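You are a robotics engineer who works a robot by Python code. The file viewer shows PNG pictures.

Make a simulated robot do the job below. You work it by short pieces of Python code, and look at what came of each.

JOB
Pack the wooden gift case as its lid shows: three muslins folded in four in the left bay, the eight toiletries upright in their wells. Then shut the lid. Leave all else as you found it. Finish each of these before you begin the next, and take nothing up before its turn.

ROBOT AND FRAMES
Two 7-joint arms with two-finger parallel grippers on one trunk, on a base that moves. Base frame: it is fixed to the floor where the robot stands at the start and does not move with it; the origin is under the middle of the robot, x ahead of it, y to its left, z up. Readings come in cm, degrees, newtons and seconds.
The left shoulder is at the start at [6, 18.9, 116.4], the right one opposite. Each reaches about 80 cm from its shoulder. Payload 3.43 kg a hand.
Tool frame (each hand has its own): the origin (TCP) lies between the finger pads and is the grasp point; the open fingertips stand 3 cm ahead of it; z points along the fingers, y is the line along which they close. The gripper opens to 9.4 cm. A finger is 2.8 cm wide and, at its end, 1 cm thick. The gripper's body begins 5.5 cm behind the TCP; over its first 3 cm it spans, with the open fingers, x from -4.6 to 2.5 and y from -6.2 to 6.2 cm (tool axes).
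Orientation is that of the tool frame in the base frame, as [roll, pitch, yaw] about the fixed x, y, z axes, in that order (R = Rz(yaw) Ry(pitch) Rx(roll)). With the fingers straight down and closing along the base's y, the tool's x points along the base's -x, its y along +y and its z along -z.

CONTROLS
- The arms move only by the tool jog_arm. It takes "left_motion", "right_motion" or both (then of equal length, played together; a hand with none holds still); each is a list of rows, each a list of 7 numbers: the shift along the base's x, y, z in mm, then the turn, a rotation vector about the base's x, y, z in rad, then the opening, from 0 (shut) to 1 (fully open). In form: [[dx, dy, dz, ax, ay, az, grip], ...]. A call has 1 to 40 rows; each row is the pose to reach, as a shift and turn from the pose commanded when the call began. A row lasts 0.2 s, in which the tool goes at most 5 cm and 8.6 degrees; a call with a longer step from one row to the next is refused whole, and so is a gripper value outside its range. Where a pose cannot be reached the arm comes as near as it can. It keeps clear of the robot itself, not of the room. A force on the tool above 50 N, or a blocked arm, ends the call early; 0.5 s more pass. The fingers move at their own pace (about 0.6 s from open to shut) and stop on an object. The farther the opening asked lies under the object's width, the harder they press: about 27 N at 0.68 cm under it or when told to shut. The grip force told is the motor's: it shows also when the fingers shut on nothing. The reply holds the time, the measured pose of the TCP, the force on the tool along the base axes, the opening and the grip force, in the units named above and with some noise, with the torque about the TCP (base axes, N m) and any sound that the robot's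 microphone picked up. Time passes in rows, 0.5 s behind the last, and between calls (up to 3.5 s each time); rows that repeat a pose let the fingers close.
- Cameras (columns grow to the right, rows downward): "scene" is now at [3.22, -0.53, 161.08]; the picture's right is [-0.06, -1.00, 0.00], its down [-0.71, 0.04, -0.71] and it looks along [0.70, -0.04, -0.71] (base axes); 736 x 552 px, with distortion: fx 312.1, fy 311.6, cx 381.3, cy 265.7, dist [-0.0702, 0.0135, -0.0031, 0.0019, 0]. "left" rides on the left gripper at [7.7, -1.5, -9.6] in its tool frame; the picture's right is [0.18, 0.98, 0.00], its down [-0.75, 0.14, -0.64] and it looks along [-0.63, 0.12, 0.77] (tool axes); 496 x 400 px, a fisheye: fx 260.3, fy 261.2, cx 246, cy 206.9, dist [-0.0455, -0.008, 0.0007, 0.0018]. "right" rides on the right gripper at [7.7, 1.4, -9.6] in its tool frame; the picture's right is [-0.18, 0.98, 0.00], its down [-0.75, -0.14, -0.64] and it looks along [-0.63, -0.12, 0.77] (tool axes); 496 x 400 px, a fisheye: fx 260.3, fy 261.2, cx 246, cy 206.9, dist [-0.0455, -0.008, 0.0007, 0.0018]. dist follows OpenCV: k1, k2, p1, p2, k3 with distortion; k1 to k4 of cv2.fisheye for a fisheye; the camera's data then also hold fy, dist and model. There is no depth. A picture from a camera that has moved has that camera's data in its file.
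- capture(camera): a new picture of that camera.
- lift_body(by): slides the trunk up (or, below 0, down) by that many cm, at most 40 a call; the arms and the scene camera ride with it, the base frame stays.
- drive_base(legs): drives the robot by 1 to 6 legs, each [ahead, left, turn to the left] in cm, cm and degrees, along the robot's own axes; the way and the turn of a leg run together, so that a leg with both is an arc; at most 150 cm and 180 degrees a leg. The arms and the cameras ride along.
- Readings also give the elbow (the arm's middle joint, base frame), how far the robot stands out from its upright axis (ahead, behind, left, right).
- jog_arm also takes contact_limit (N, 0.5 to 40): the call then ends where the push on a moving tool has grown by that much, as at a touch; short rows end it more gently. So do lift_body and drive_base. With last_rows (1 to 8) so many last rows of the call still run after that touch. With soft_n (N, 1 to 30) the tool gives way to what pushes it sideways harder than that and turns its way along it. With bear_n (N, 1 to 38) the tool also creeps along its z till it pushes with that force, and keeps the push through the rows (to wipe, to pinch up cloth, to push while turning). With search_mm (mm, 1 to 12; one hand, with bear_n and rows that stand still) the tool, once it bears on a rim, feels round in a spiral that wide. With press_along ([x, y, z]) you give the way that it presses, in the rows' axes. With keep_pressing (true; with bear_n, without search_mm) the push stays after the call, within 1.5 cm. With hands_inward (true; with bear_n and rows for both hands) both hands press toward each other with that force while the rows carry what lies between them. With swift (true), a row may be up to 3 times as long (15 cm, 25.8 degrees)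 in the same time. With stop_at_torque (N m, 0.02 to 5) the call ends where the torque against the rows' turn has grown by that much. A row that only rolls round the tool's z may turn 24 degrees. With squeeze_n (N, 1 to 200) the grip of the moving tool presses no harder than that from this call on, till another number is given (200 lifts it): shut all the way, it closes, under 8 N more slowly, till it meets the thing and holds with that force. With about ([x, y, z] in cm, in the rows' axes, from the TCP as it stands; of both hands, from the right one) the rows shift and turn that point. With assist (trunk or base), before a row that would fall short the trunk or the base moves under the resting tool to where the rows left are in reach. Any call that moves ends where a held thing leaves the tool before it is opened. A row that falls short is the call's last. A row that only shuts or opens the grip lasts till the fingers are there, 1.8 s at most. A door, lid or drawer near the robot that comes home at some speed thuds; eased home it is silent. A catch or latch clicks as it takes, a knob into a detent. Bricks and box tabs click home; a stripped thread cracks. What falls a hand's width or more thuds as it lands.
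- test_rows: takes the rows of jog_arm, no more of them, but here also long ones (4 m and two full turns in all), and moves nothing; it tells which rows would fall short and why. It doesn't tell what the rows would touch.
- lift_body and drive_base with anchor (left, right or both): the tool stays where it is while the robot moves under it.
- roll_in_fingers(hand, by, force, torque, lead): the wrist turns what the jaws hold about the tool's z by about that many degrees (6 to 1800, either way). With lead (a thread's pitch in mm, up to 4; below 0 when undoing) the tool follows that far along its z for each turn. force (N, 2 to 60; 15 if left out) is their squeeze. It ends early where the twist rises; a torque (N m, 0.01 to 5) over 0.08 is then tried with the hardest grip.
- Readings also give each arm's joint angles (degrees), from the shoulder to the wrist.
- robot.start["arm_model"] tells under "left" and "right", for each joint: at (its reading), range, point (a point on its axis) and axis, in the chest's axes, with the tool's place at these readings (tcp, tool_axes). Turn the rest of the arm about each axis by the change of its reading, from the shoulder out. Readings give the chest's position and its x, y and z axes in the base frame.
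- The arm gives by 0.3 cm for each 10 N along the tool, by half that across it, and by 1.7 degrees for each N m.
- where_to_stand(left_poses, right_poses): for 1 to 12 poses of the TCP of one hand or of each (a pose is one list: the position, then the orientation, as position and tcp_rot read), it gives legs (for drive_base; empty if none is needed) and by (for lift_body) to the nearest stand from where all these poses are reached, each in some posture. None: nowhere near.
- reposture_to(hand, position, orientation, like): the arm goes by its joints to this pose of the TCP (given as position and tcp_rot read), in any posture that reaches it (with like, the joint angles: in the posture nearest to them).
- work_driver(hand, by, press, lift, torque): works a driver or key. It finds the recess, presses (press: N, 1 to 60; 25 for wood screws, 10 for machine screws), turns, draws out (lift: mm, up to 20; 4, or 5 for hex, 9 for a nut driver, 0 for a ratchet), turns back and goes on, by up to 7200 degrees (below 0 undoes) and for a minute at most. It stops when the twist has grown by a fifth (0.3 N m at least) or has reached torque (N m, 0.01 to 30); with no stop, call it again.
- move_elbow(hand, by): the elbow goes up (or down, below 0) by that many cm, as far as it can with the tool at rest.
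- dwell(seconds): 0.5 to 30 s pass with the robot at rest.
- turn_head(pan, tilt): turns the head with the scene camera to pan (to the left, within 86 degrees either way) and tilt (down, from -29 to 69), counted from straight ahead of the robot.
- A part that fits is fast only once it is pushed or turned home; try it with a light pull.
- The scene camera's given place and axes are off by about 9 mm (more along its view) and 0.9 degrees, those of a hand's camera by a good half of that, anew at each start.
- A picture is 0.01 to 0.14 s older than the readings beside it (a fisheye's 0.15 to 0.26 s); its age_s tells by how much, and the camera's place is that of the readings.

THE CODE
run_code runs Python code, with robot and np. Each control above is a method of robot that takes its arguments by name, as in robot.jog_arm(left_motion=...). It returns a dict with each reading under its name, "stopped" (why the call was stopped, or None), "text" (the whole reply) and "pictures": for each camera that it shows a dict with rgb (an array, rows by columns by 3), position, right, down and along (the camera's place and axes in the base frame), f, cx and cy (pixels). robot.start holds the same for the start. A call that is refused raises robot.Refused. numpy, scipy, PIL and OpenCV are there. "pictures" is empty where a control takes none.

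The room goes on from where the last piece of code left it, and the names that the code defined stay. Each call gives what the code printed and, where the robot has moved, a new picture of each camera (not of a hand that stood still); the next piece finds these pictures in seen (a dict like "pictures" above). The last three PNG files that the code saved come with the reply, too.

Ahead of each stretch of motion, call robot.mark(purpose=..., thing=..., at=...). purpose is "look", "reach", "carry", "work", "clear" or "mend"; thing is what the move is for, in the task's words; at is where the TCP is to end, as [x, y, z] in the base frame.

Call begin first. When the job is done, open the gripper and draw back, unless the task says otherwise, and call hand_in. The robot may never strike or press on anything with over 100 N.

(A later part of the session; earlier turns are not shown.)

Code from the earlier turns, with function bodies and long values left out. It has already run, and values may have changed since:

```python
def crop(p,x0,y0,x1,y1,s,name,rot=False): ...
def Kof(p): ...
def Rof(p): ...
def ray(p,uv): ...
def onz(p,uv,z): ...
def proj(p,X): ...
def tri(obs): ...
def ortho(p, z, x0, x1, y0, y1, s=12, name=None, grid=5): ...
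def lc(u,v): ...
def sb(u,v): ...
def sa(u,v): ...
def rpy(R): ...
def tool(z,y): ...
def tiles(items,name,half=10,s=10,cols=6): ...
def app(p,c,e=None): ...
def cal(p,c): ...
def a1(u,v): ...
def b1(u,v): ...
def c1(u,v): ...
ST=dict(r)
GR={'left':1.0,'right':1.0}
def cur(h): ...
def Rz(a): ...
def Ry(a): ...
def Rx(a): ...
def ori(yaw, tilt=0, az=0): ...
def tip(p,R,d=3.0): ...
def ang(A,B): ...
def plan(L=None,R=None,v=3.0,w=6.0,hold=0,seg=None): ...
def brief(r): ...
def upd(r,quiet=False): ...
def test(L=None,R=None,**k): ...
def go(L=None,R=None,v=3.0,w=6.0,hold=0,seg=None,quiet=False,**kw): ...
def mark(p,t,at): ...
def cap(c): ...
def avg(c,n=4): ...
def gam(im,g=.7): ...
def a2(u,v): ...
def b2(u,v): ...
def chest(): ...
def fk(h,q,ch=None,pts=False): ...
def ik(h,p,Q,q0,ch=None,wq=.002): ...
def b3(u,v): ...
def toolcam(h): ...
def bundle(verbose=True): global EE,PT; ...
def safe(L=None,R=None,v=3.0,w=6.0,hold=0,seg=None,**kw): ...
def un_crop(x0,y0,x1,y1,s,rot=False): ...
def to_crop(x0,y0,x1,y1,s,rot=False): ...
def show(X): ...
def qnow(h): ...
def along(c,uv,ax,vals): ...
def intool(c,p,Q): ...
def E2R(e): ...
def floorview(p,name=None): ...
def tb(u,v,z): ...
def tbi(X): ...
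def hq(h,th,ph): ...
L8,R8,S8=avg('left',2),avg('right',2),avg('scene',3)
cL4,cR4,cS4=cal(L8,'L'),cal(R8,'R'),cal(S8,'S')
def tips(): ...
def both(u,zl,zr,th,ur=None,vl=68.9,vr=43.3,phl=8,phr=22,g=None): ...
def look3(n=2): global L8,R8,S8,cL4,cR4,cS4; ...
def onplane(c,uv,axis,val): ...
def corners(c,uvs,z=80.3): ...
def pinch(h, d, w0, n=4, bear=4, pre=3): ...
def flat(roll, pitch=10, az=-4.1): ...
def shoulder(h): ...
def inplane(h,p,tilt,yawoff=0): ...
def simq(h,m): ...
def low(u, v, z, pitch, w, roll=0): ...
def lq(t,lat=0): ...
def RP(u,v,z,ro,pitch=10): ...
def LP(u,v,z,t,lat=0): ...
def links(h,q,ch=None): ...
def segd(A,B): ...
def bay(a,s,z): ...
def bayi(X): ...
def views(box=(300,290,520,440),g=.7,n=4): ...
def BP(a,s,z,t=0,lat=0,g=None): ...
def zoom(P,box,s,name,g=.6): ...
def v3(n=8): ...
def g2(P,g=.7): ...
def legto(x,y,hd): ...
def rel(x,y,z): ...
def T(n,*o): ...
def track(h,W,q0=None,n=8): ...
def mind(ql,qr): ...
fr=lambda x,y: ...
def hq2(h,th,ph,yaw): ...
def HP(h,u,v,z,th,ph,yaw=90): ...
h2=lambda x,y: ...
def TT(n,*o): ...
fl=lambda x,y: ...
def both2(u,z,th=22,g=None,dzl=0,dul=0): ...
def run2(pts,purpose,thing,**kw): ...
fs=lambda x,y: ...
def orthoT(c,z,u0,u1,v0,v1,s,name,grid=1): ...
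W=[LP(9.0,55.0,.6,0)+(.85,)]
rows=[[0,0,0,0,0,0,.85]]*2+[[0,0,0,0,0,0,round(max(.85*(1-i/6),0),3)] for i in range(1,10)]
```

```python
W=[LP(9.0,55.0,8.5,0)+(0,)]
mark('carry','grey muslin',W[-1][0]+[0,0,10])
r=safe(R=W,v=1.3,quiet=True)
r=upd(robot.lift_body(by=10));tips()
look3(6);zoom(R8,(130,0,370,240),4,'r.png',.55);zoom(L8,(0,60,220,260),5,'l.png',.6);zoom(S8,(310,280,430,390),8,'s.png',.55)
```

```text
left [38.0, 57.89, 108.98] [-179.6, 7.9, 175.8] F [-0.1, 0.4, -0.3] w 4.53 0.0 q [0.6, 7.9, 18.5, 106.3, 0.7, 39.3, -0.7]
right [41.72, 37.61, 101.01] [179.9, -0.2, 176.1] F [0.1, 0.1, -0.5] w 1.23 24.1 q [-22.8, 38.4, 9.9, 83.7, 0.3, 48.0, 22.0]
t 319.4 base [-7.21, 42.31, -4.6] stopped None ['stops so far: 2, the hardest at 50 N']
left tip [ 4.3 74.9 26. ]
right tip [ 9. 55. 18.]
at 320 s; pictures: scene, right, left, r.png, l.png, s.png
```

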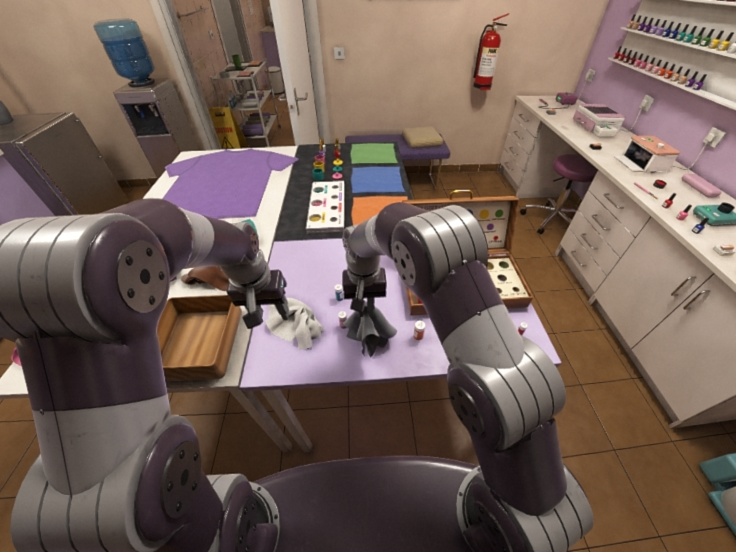

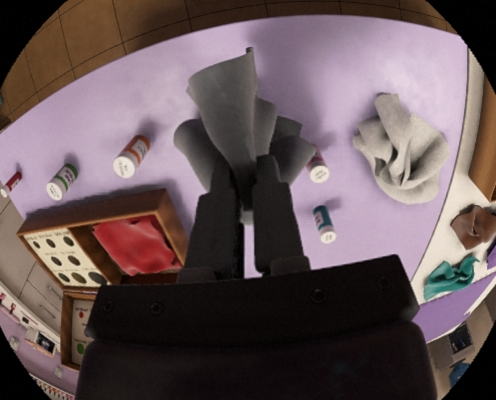

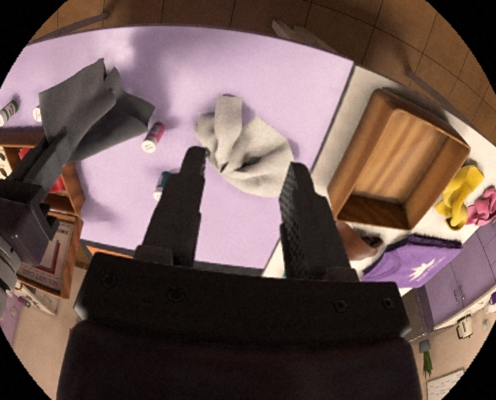

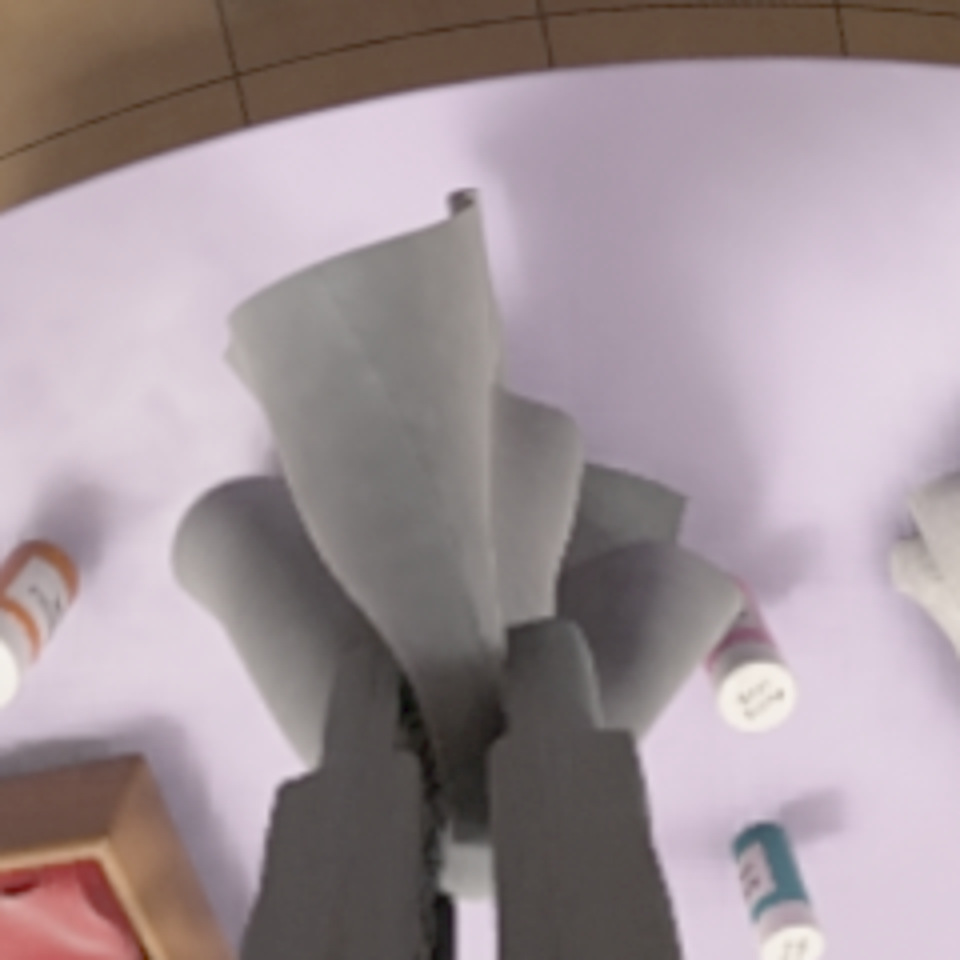

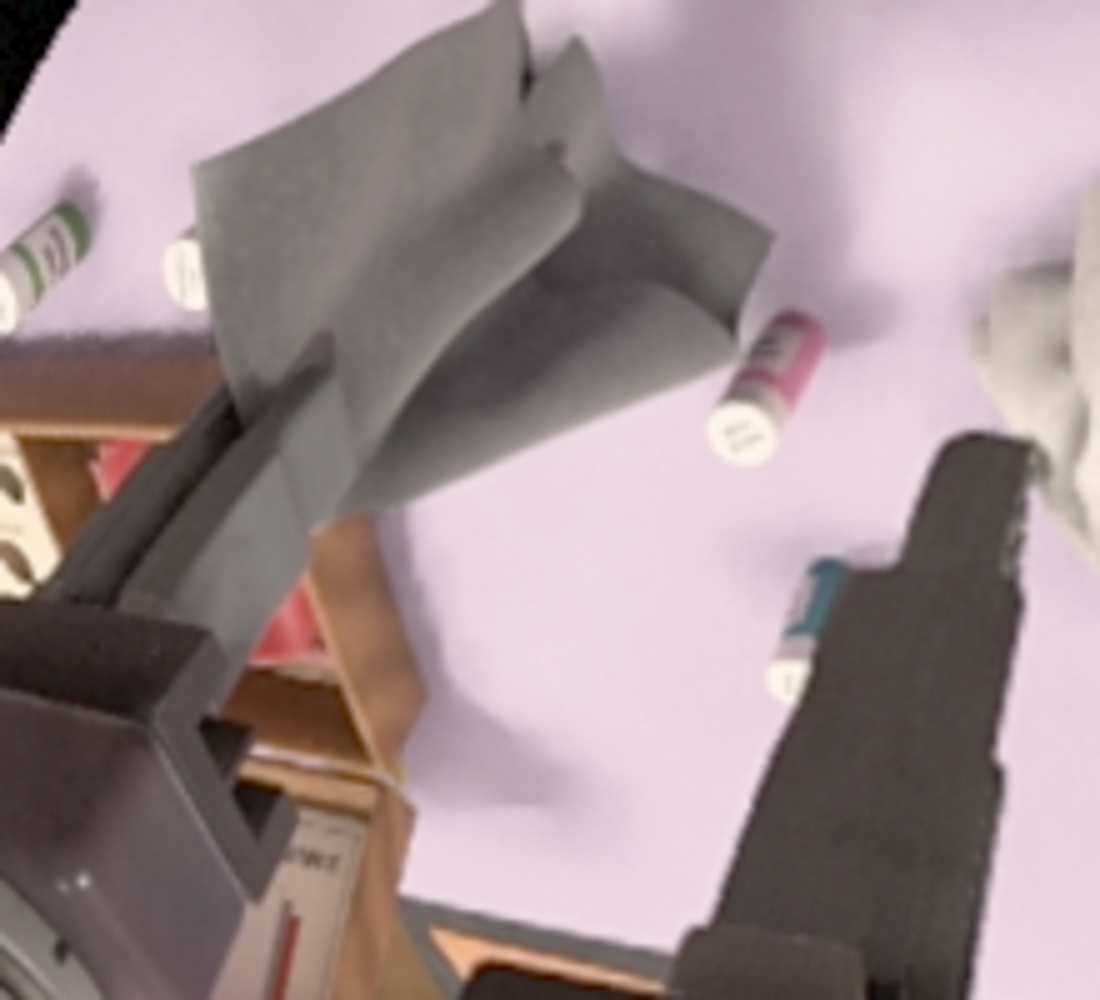

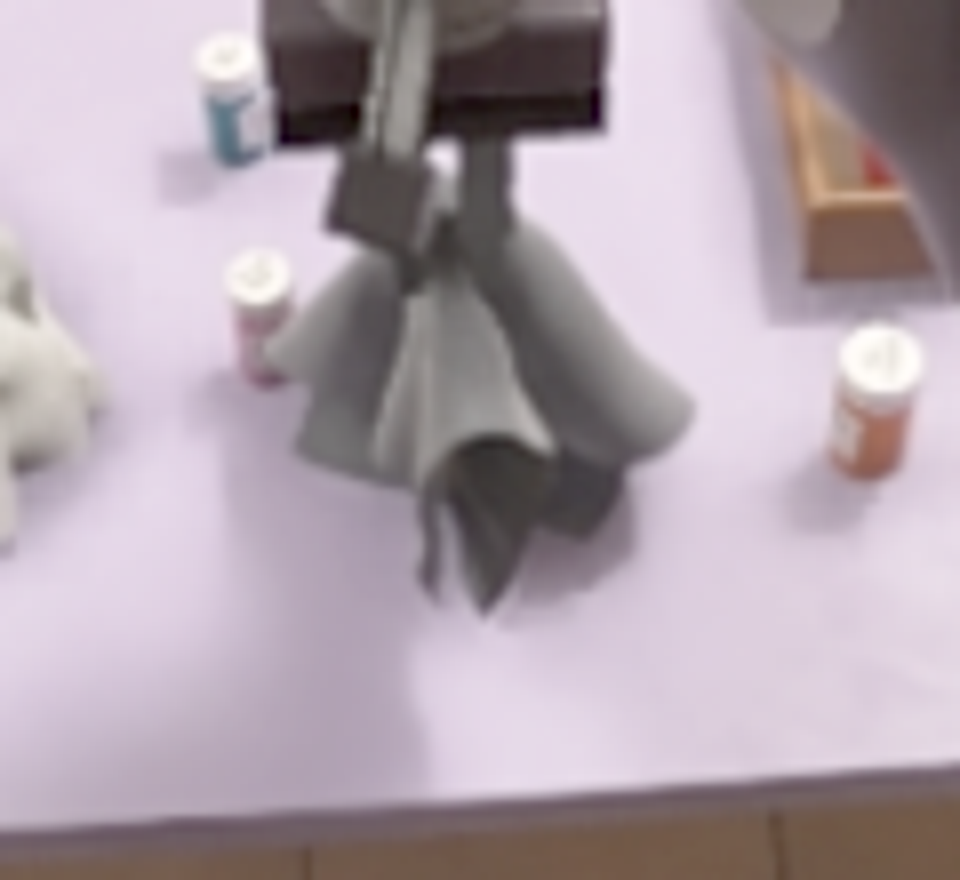

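```python
tgt=bay(.3,-10,21);d=tgt-cur('right')[0];b=np.array(ST['robot x, y, heading']);print(d)
mark('carry','grey muslin',tgt)
r=upd(robot.drive_base(legs=[legto(min(b[0]+d[0],12.5),b[1]+d[1],b[2])]));print(bayi(cur('right')[0]-[0,0,3]))
views(box=(300,290,520,440))
```

```text
[ 2.1148445e+01 -6.4812400e+00 -1.0000000e-02]
left [57.6, 51.37, 109.06] [-179.6, 8.0, 175.8] F [-0.3, 0.5, -0.6] w 4.53 0.0 q [0.6, 7.7, 18.4, 106.4, 0.7, 39.4, -0.7]
right [61.33, 31.07, 101.09] [179.9, -0.1, 176.1] F [0.3, 0.6, -0.6] w 1.23 24.5 q [-22.8, 38.2, 9.9, 83.9, 0.2, 47.9, 22.0]
t 322.2 base [12.63, 35.65, -4.6] stopped None ['stops so far: 2, the hardest at 50 N']
[-1.2 -9.8 18.1]
at 323 s; pictures: scene, right, left, l.png, r.png, s.png
```

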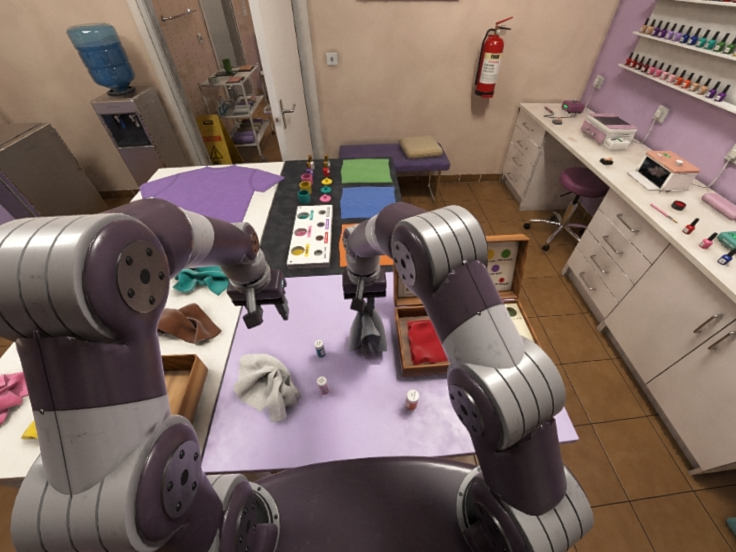

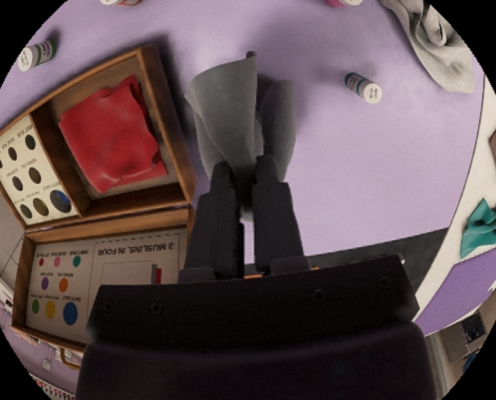

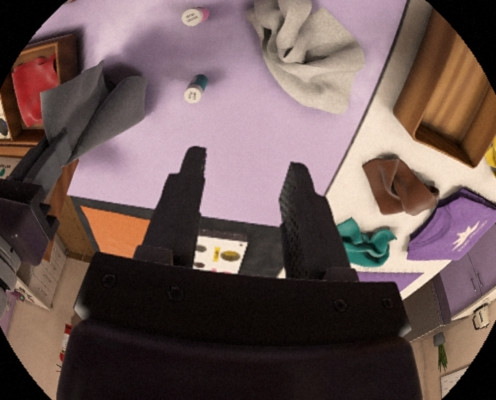

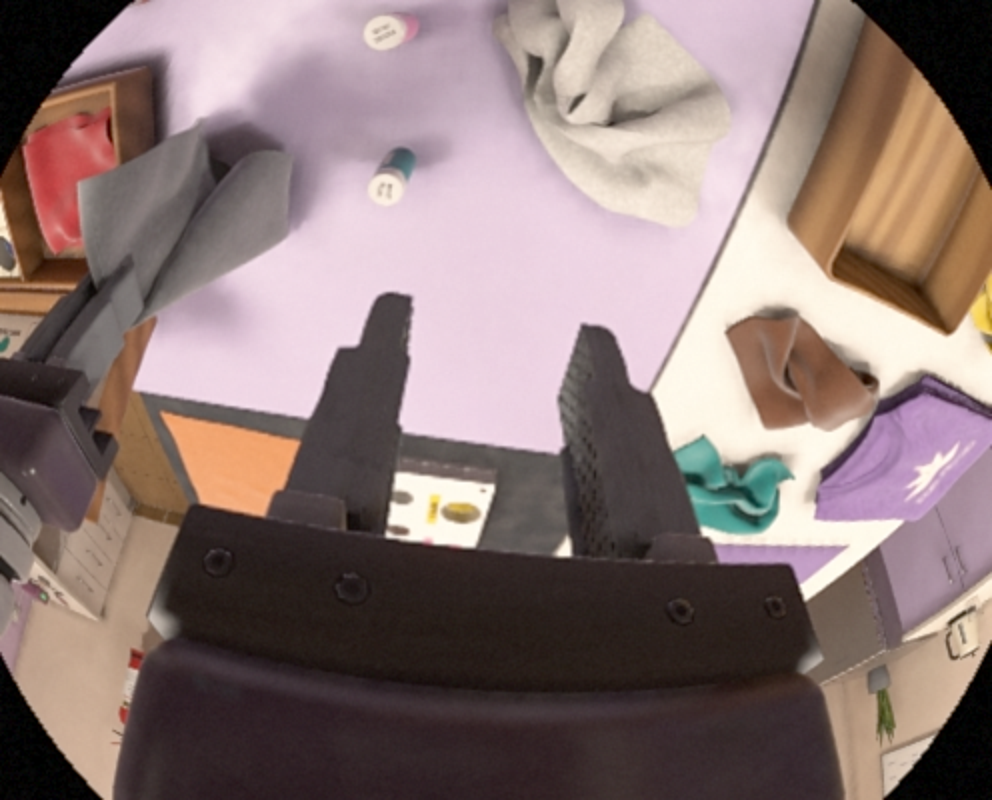

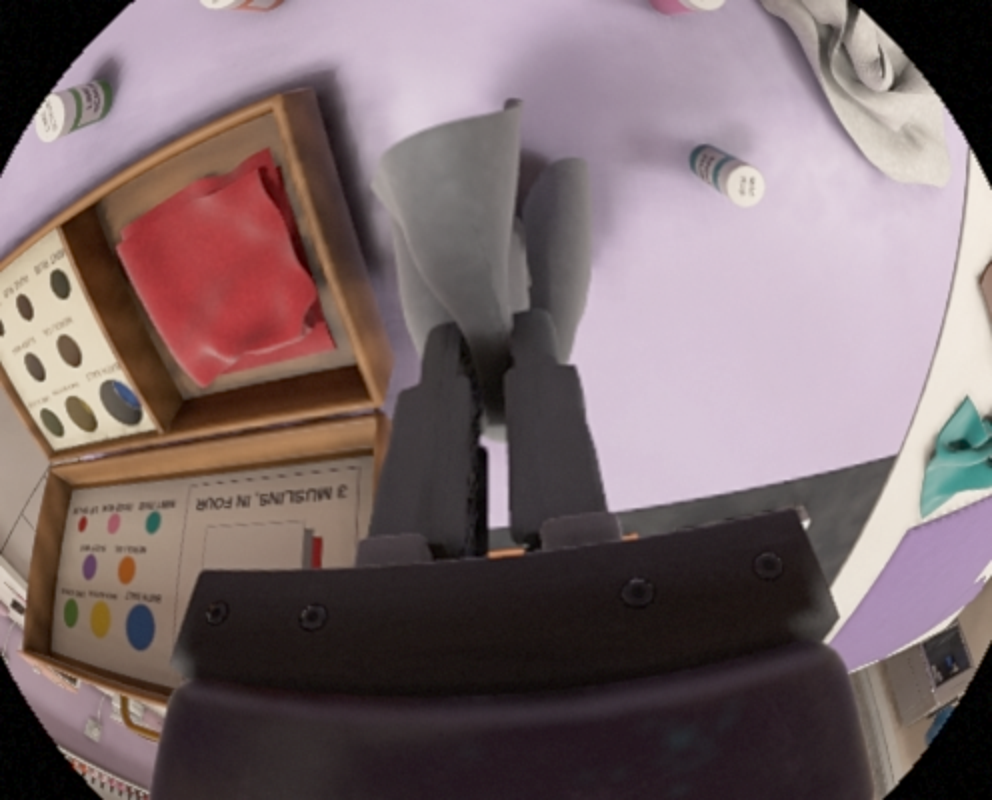

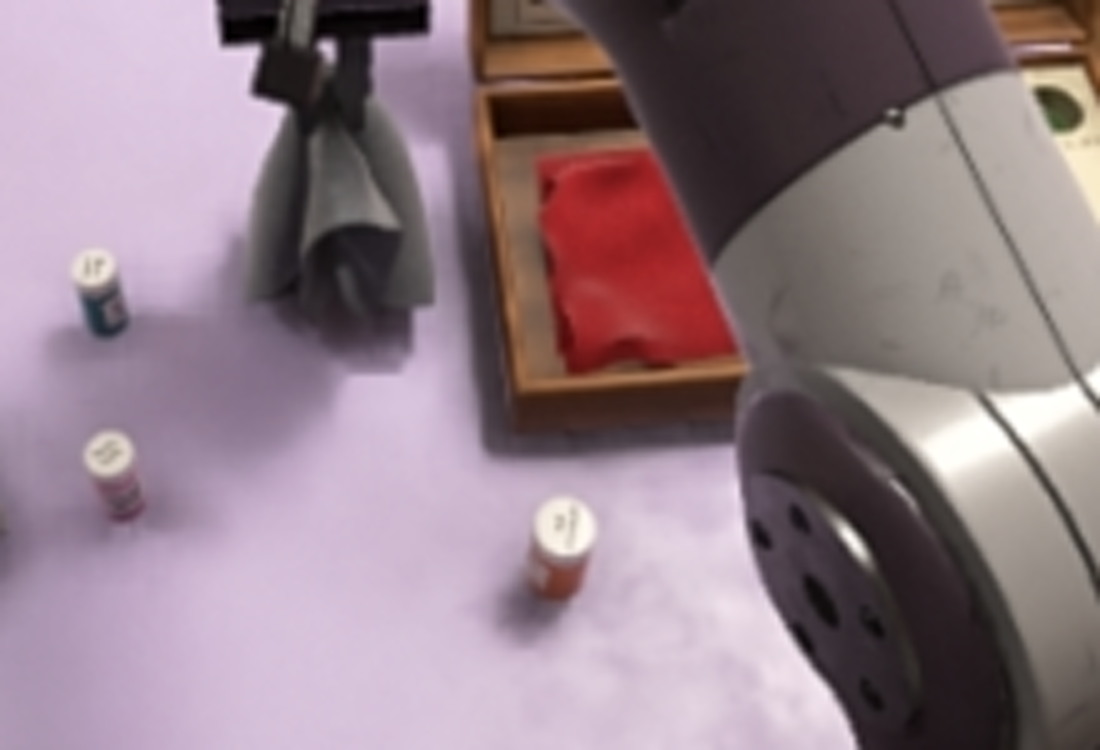

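```python
look3(12);zoom(R8,(170,35,320,235),6,'r.png',.55);zoom(L8,(20,45,170,185),7,'l.png',.6);zoom(S8,(335,295,400,370),15,'s.png',.5)
```

```text
at 323 s; pictures: r.png, l.png, s.png
```

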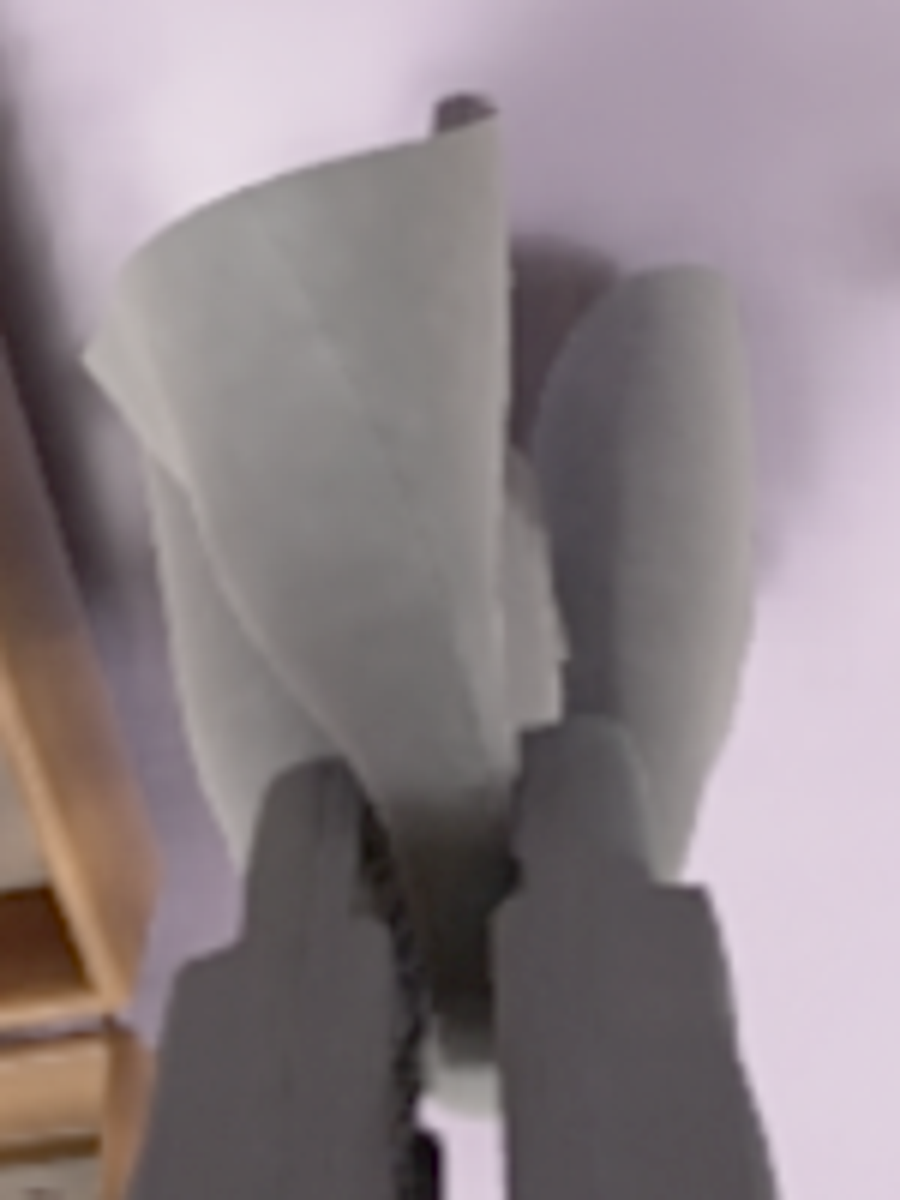

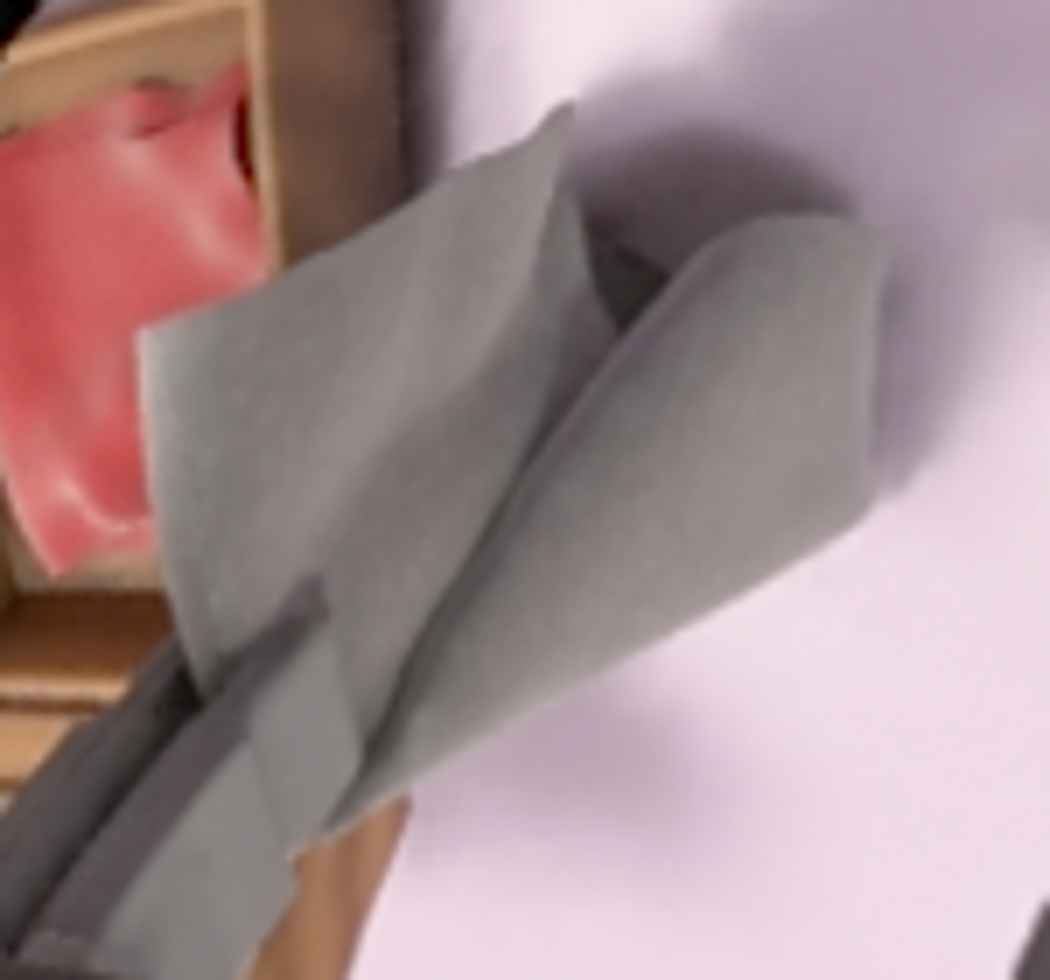

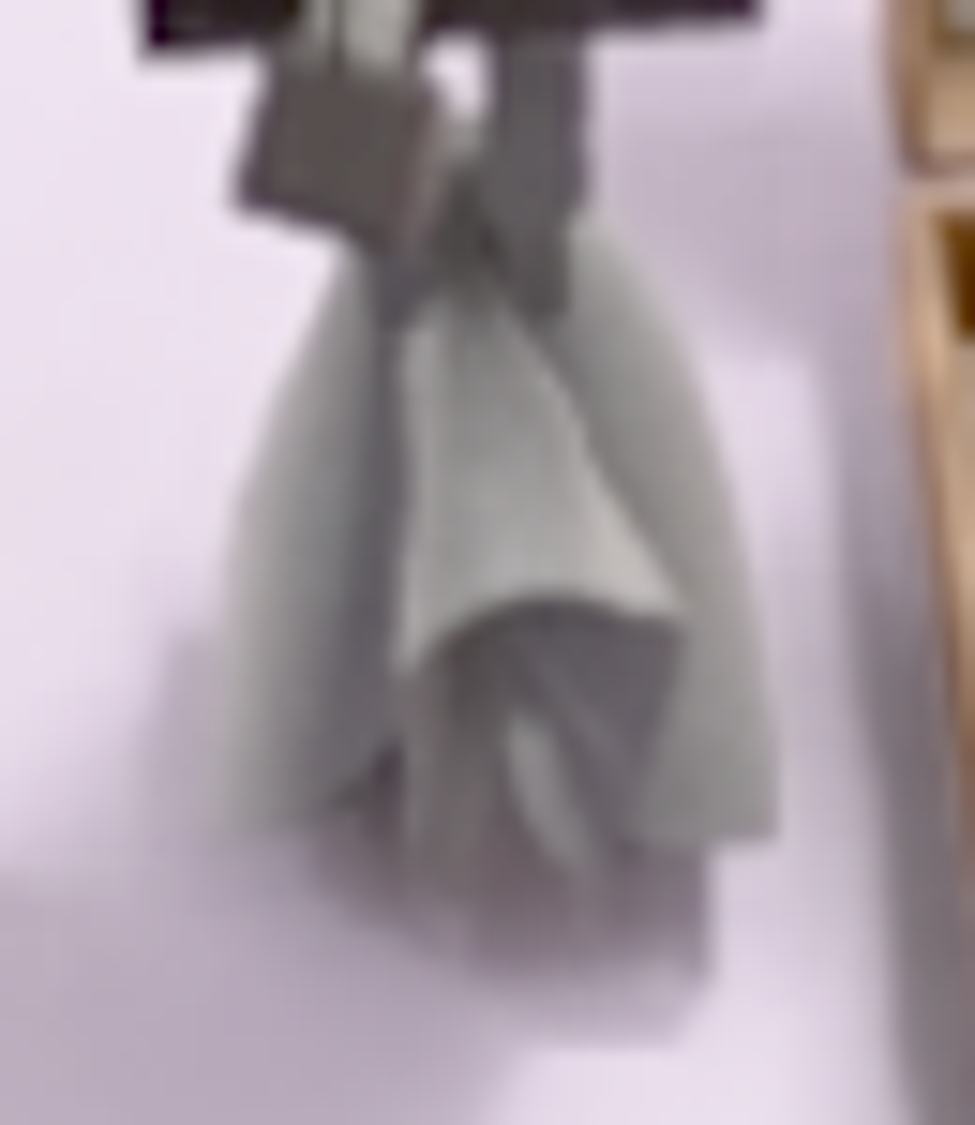

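```python
fl=lambda x,y:np.array([20+x/7,45+y/7]);fr=lambda x,y:np.array([170+x/6,35+y/6]);fs=lambda x,y:np.array([335+x/15,295+y/15])
A=cur('right')[0]+3*cur('right')[1][:,2];print(A)
a1=T('arch right',(cS4,fs(680,610)),(cR4,fr(85,355)))
a2=T('arch top',(cS4,fs(560,598)),(cR4,fr(250,190)),(cL4,fl(140,335)))
a3=T('arch left',(cS4,fs(400,675)),(cR4,fr(497,115)))
T('N left',(cR4,fr(465,95)),(cL4,fl(572,100)))
T('lobe L',(cR4,fr(720,270)),(cL4,fl(882,235)),(cS4,fs(235,835)))
T('crest root',(cR4,fr(450,800)),(cL4,fl(205,695)))
```

```text
[61.32513227 31.07557999 98.09000914]
arch right [56.47 28.12 94.53] [-4.9 -3.  -3.6] 6.7 1.7
arch top [55.01 30.58 98.35] [-6.3 -0.5  0.3] 6.3 8.8
arch left [54.89 32.88 96.4 ] [-6.4  1.8 -1.7] 6.9 3.1
N left [55.48 32.77 88.75] [-5.8  1.7 -9.3] 11.1 2.2
lobe L [60.59 36.13 82.22] [ -0.7   5.1 -15.9] 16.7 4.8
crest root [60.28 31.42 99.95] [-1.   0.3  1.9] 2.2 10.4
at 323 s; pictures: none, as the robot has not moved
```

```python
pr,Qr=cur('right');crest=np.array([55.3,30.5,97.0]);g0=np.array([57.7,30.6,95.3])
for psi,lean,tl,dz,yw in [(-75,15,57,4,0),(-75,20,57,4,0),(-65,20,57,4,0),(-75,15,57,4,180)]:
    az=-4+psi;Rm=Rz(az)@Ry(lean)@Rz(-az)@Rz(psi);tR=A+[-3,0,dz]
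    Qn=Rm@Qr;g=tR+Rm@(g0-A);Ql=ori(az+yw,tl,az)
    m=plan(L=[(g-11*Ql[:,2],Ql,.75),(g-3*Ql[:,2],Ql,.75)],R=[(tR-3*Qn[:,2],Qn)]*2,v=2.5);ql=simq('left',m)[-1];qr=simq('right',m)[-1]
    print(psi,lean,Qn[:,2].round(2),g.round(1),robot.test_rows(**m)['text'][:220],ql,qr,mind(ql[0],qr[0]))
```

```text
-75 15 [-0.05  0.26 -0.97] [ 56.8  35.  100.3] left hand would fall short: row 15, 16, 17 (row 15: joint 6 at its end (1 is at the shoulder); short by 1.2 cm and 8.0 degrees; another posture of the arm reaches the last pose; with assist the robot looks for a place fr ([5.0, 32.0, 15.0, 118.0, 91.0, 55.0, -162.0], 0.24) ([-16.0, 30.0, 10.0, 92.0, 20.0, 49.0, 77.0], 0.0) (14.7, 6, 6)
-75 20 [-0.06  0.34 -0.94] [ 56.8  35.2 100.7] left hand would fall short: row 15, 16, 17 (row 15: joint 3, 6 at its end (1 is at the shoulder); short by 0.8 cm and 7.0 degrees; another posture of the arm reaches the last pose; with assist the robot looks for a place ([5.0, 35.0, 9.0, 121.0, 91.0, 55.0, -162.0], 0.27) ([-13.0, 30.0, 11.0, 92.0, 26.0, 51.0, 70.0], 0.0) (15.4, 6, 6)
-65 20 [-0.12  0.32 -0.94] [ 56.1  34.8 100.7] every row is in reach ([3.0, 20.0, 30.0, 118.0, 105.0, 53.0, -166.0], 0.0) ([-14.0, 42.0, -9.0, 99.0, 25.0, 54.0, 62.0], 0.0) (15.1, 6, 6)
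-75 15 [-0.05  0.26 -0.97] [ 56.8  35.  100.3] left hand would fall short: row 10, 11, 12, 13, 14, 15, 16, 17, 18, 19, 20, 21, 22 (row 10: joint 6 at its end (1 is at the shoulder); short by 0.3 cm and 5.0 degrees; another posture of the arm reaches the last pose; wi ([5.0, 32.0, 15.0, 118.0, 91.0, 55.0, 18.0], 0.24) ([-16.0, 30.0, 10.0, 92.0, 20.0, 49.0, 77.0], 0.0) (14.7, 6, 6)
at 323 s; pictures: scene
```

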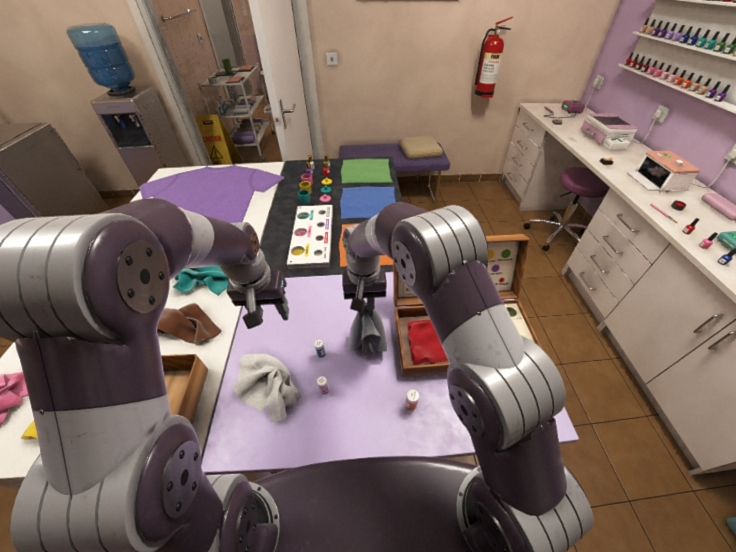

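```python
psi,lean,tl=-61,18,55
az=-4+psi;Rm=Rz(az)@Ry(lean)@Rz(-az)@Rz(psi);tR=A+[-2,0,3]
Qn=Rm@Qr;g=tR+Rm@(g0-A);Ql=ori(az,tl,az)
m=plan(L=[(g-11*Ql[:,2],Ql,.75),(g-3*Ql[:,2],Ql,.75)],R=[(tR-3*Qn[:,2],Qn)]*2,v=2.5);ql=simq('left',m)[-1];qr=simq('right',m)[-1]
print(robot.test_rows(**m)['text'][:220],ql,qr,mind(ql[0],qr[0]))
mark('mend','grey muslin',g-11*Ql[:,2])
r=safe(L=[(g-11*Ql[:,2],Ql,.75)],R=[(tR-3*Qn[:,2],Qn)],v=2.5,w=5,hold=2)
look3(8);zoom(R8,(150,15,340,235),5,'r.png',.55);zoom(L8,(130,20,370,280),4,'l.png',.6);zoom(S8,(300,280,420,390),8,'s.png',.5)
```

```text
every row is in reach ([1.0, -6.0, 71.0, 90.0, 99.0, 47.0, -149.0], 0.0) ([-15.0, 47.0, -12.0, 97.0, 22.0, 55.0, 61.0], 0.03) (14.3, 6, 6)
left [53.04, 42.76, 105.87] [-179.9, 55.0, 114.9] F [0.1, 0.3, -0.1] w 7.14 0.1 q [13.1, -3.8, 49.1, 112.8, 90.0, 51.9, -153.0]
right [59.69, 30.12, 103.92] [179.6, -18.2, 115.3] F [0.3, 0.2, -0.1] w 1.23 25.1 q [-14.4, 36.3, 8.3, 86.5, 21.6, 55.4, 61.2]
t 327.1 base [12.63, 35.65, -4.6] stopped None ["left joints allow a turn about the tool's z of: [30.0, -330.0]", "right joints allow a turn about the tool's z of: [110.0, -230.0]", 'stops so far: 2, the hardest at 50 N']
at 328 s; pictures: scene, right, left, r.png, l.png, s.png
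```

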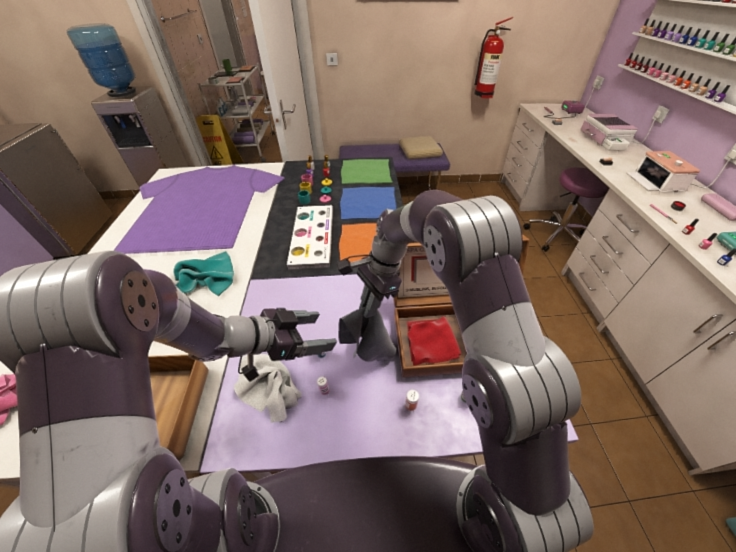

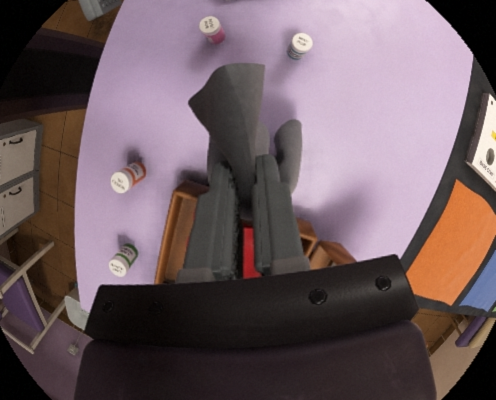

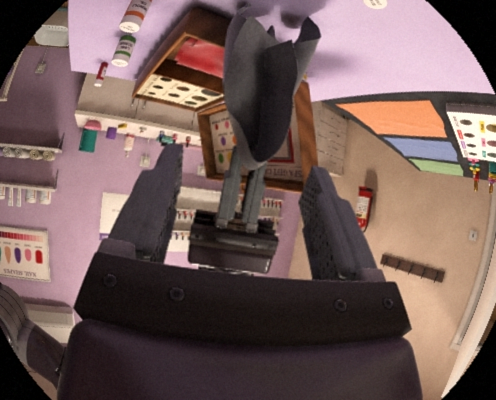

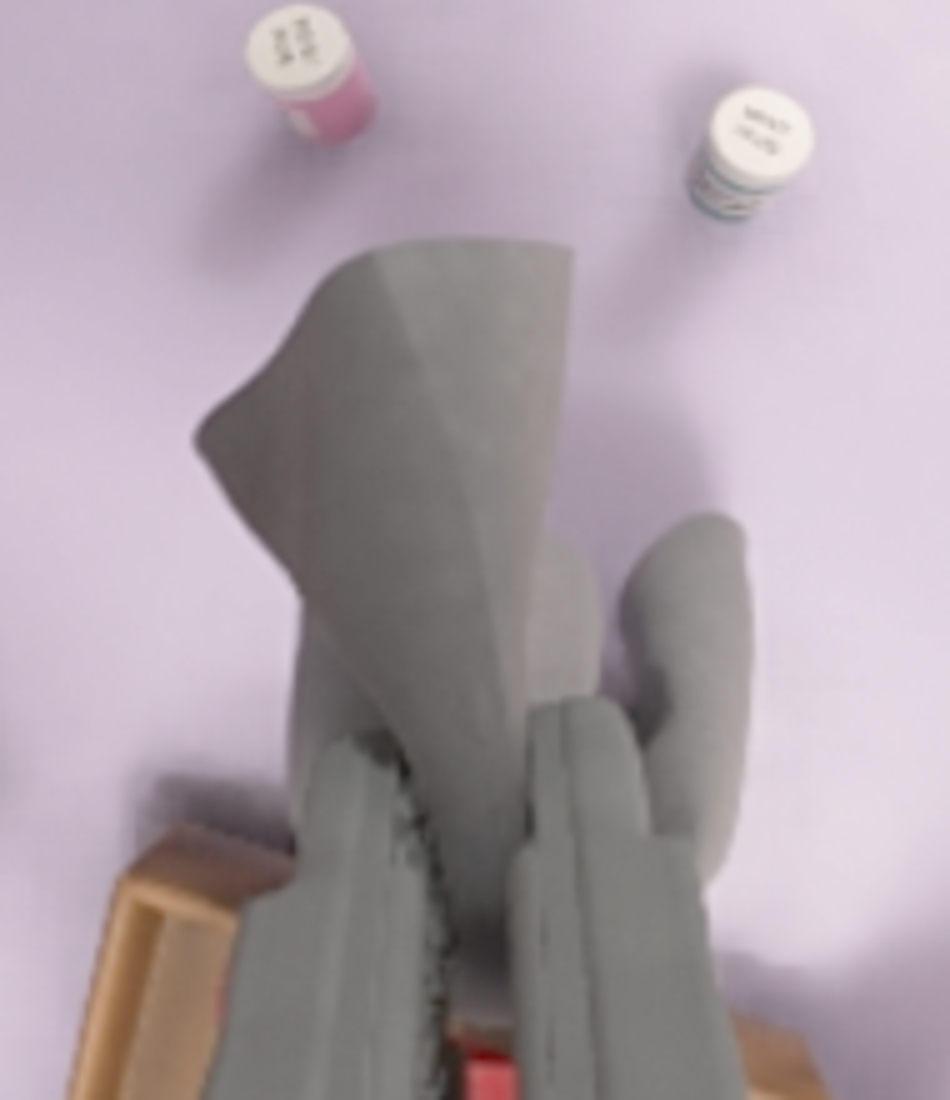

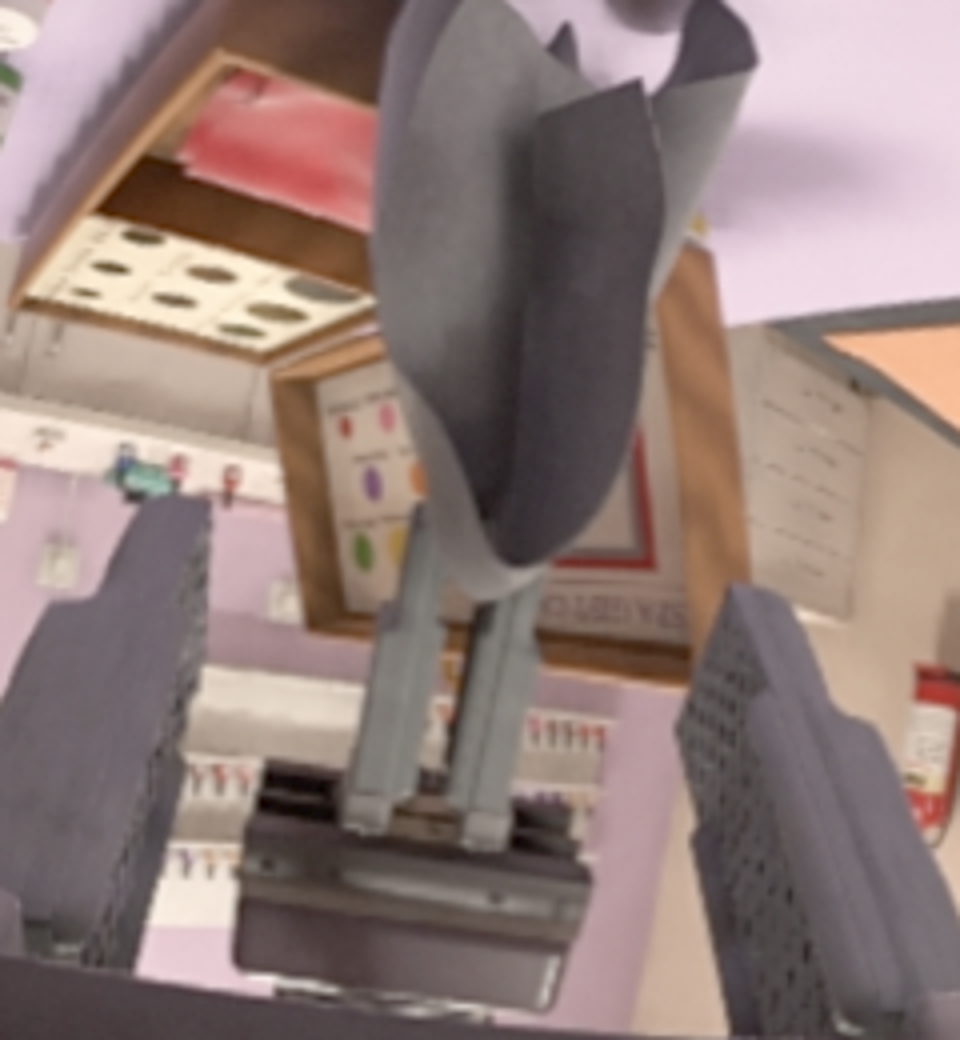

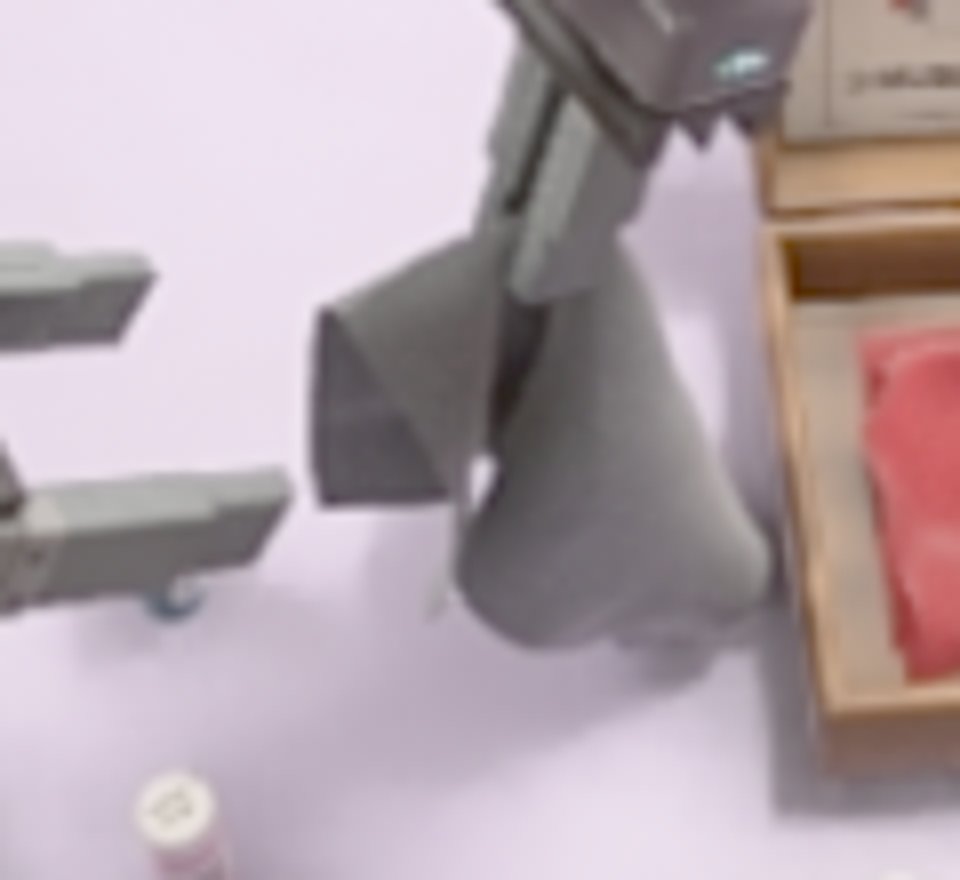

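```python
fl=lambda x,y:np.array([130+x/4,20+y/4]);fr=lambda x,y:np.array([150+x/5,15+y/5]);fs=lambda x,y:np.array([300+x/8,280+y/8])
A=cur('right')[0]+3*cur('right')[1][:,2];p,Q=cur('left')
X1=T('crest',(cL4,fl(515,567)),(cR4,fr(378,250)),(cS4,fs(328,310)))
X2=T('near flare',(cL4,fl(400,365)),(cR4,fr(195,440)))
X3=T('far corner',(cL4,fl(640,80)),(cS4,fs(322,505)))
X4=T('far side',(cL4,fl(625,440)),(cR4,fr(573,247)))
for X in (X1,X2,X3,X4,A): print((Q.T@(X-p)).round(1))
print('R tip in L cam',(proj(cL4,A)-[130,20])*4)
def pads(h):
    p,Q=cur(h);return [p+Q@np.array([x,0,3]) for x in (-1.4,1.4)]
print([(Q.T@(X-p)).round(1) for X in pads('right')])
```

```text
crest [ 57.1   36.76 102.99] [-2.2  5.8  1.9] 6.5 3.9
near flare [54.98 34.35 99.17] [-4.3  3.4 -1.9] 5.8 5.2
far corner [57.6  38.05 92.18] [-1.7  7.1 -8.9] 11.5 1.2
far side [ 58.69  37.61 100.15] [-0.6  6.6 -0.9] 6.7 1.2
[-1.7  1.2  7.5]
[ 0.6 -1.8 10.8]
[ 7.7  2.2 12.9]
[0.6 3.  9.1]
[-3.7  0.7 13.7]
R tip in L cam [464.64020273 508.23045031]
[array([-4.1,  0.8, 15. ]), array([-3.3,  0.7, 12.3])]
at 328 s; pictures: none, as the robot has not moved
```

```python
P=p+Q@np.array([-.7,.8,8.3])
mark('mend','grey muslin',P)
r=safe(L=[(P,Q,.7)],v=1.6)
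r=safe(L=[(P,Q,0)],seg=[4],hold=2)
look3(6);zoom(R8,(150,15,340,235),5,'r.png',.55);zoom(L8,(130,20,370,280),4,'l.png',.6);zoom(S8,(300,280,420,390),8,'s.png',.5)
```

```text
left [56.82, 36.55, 101.69] [-179.4, 55.0, 115.2] F [0.1, 0.7, -0.3] w 6.54 0.2 q [0.2, 5.9, 53.9, 100.2, 103.8, 47.6, -155.8]
right [59.72, 30.16, 103.92] [179.6, -18.2, 115.3] F [0.3, 0.3, -0.1] w 1.23 25.1 q [-14.5, 36.3, 8.3, 86.5, 21.6, 55.4, 61.3]
t 329.5 base [12.63, 35.65, -4.5] stopped None ["left joints allow a turn about the tool's z of: [30.0, -340.0]", 'stops so far: 2, the hardest at 50 N']
left [56.81, 36.59, 101.69] [179.5, 55.0, 114.7] F [0.0, 0.3, -0.2] w 0.63 11.9 q [0.0, 5.3, 54.5, 100.3, 105.0, 47.3, -156.8]
right [59.72, 30.17, 103.92] [179.6, -18.2, 115.3] F [0.5, 0.7, -0.2] w 1.23 24.8 q [-14.5, 36.3, 8.3, 86.5, 21.6, 55.5, 61.3]
t 336.2 base [12.63, 35.65, -4.6] stopped None ["left joints allow a turn about the tool's z of: [30.0, -340.0]", 'stops so far: 2, the hardest at 50 N']
at 336 s; pictures: scene, left, r.png, l.png, s.png
```

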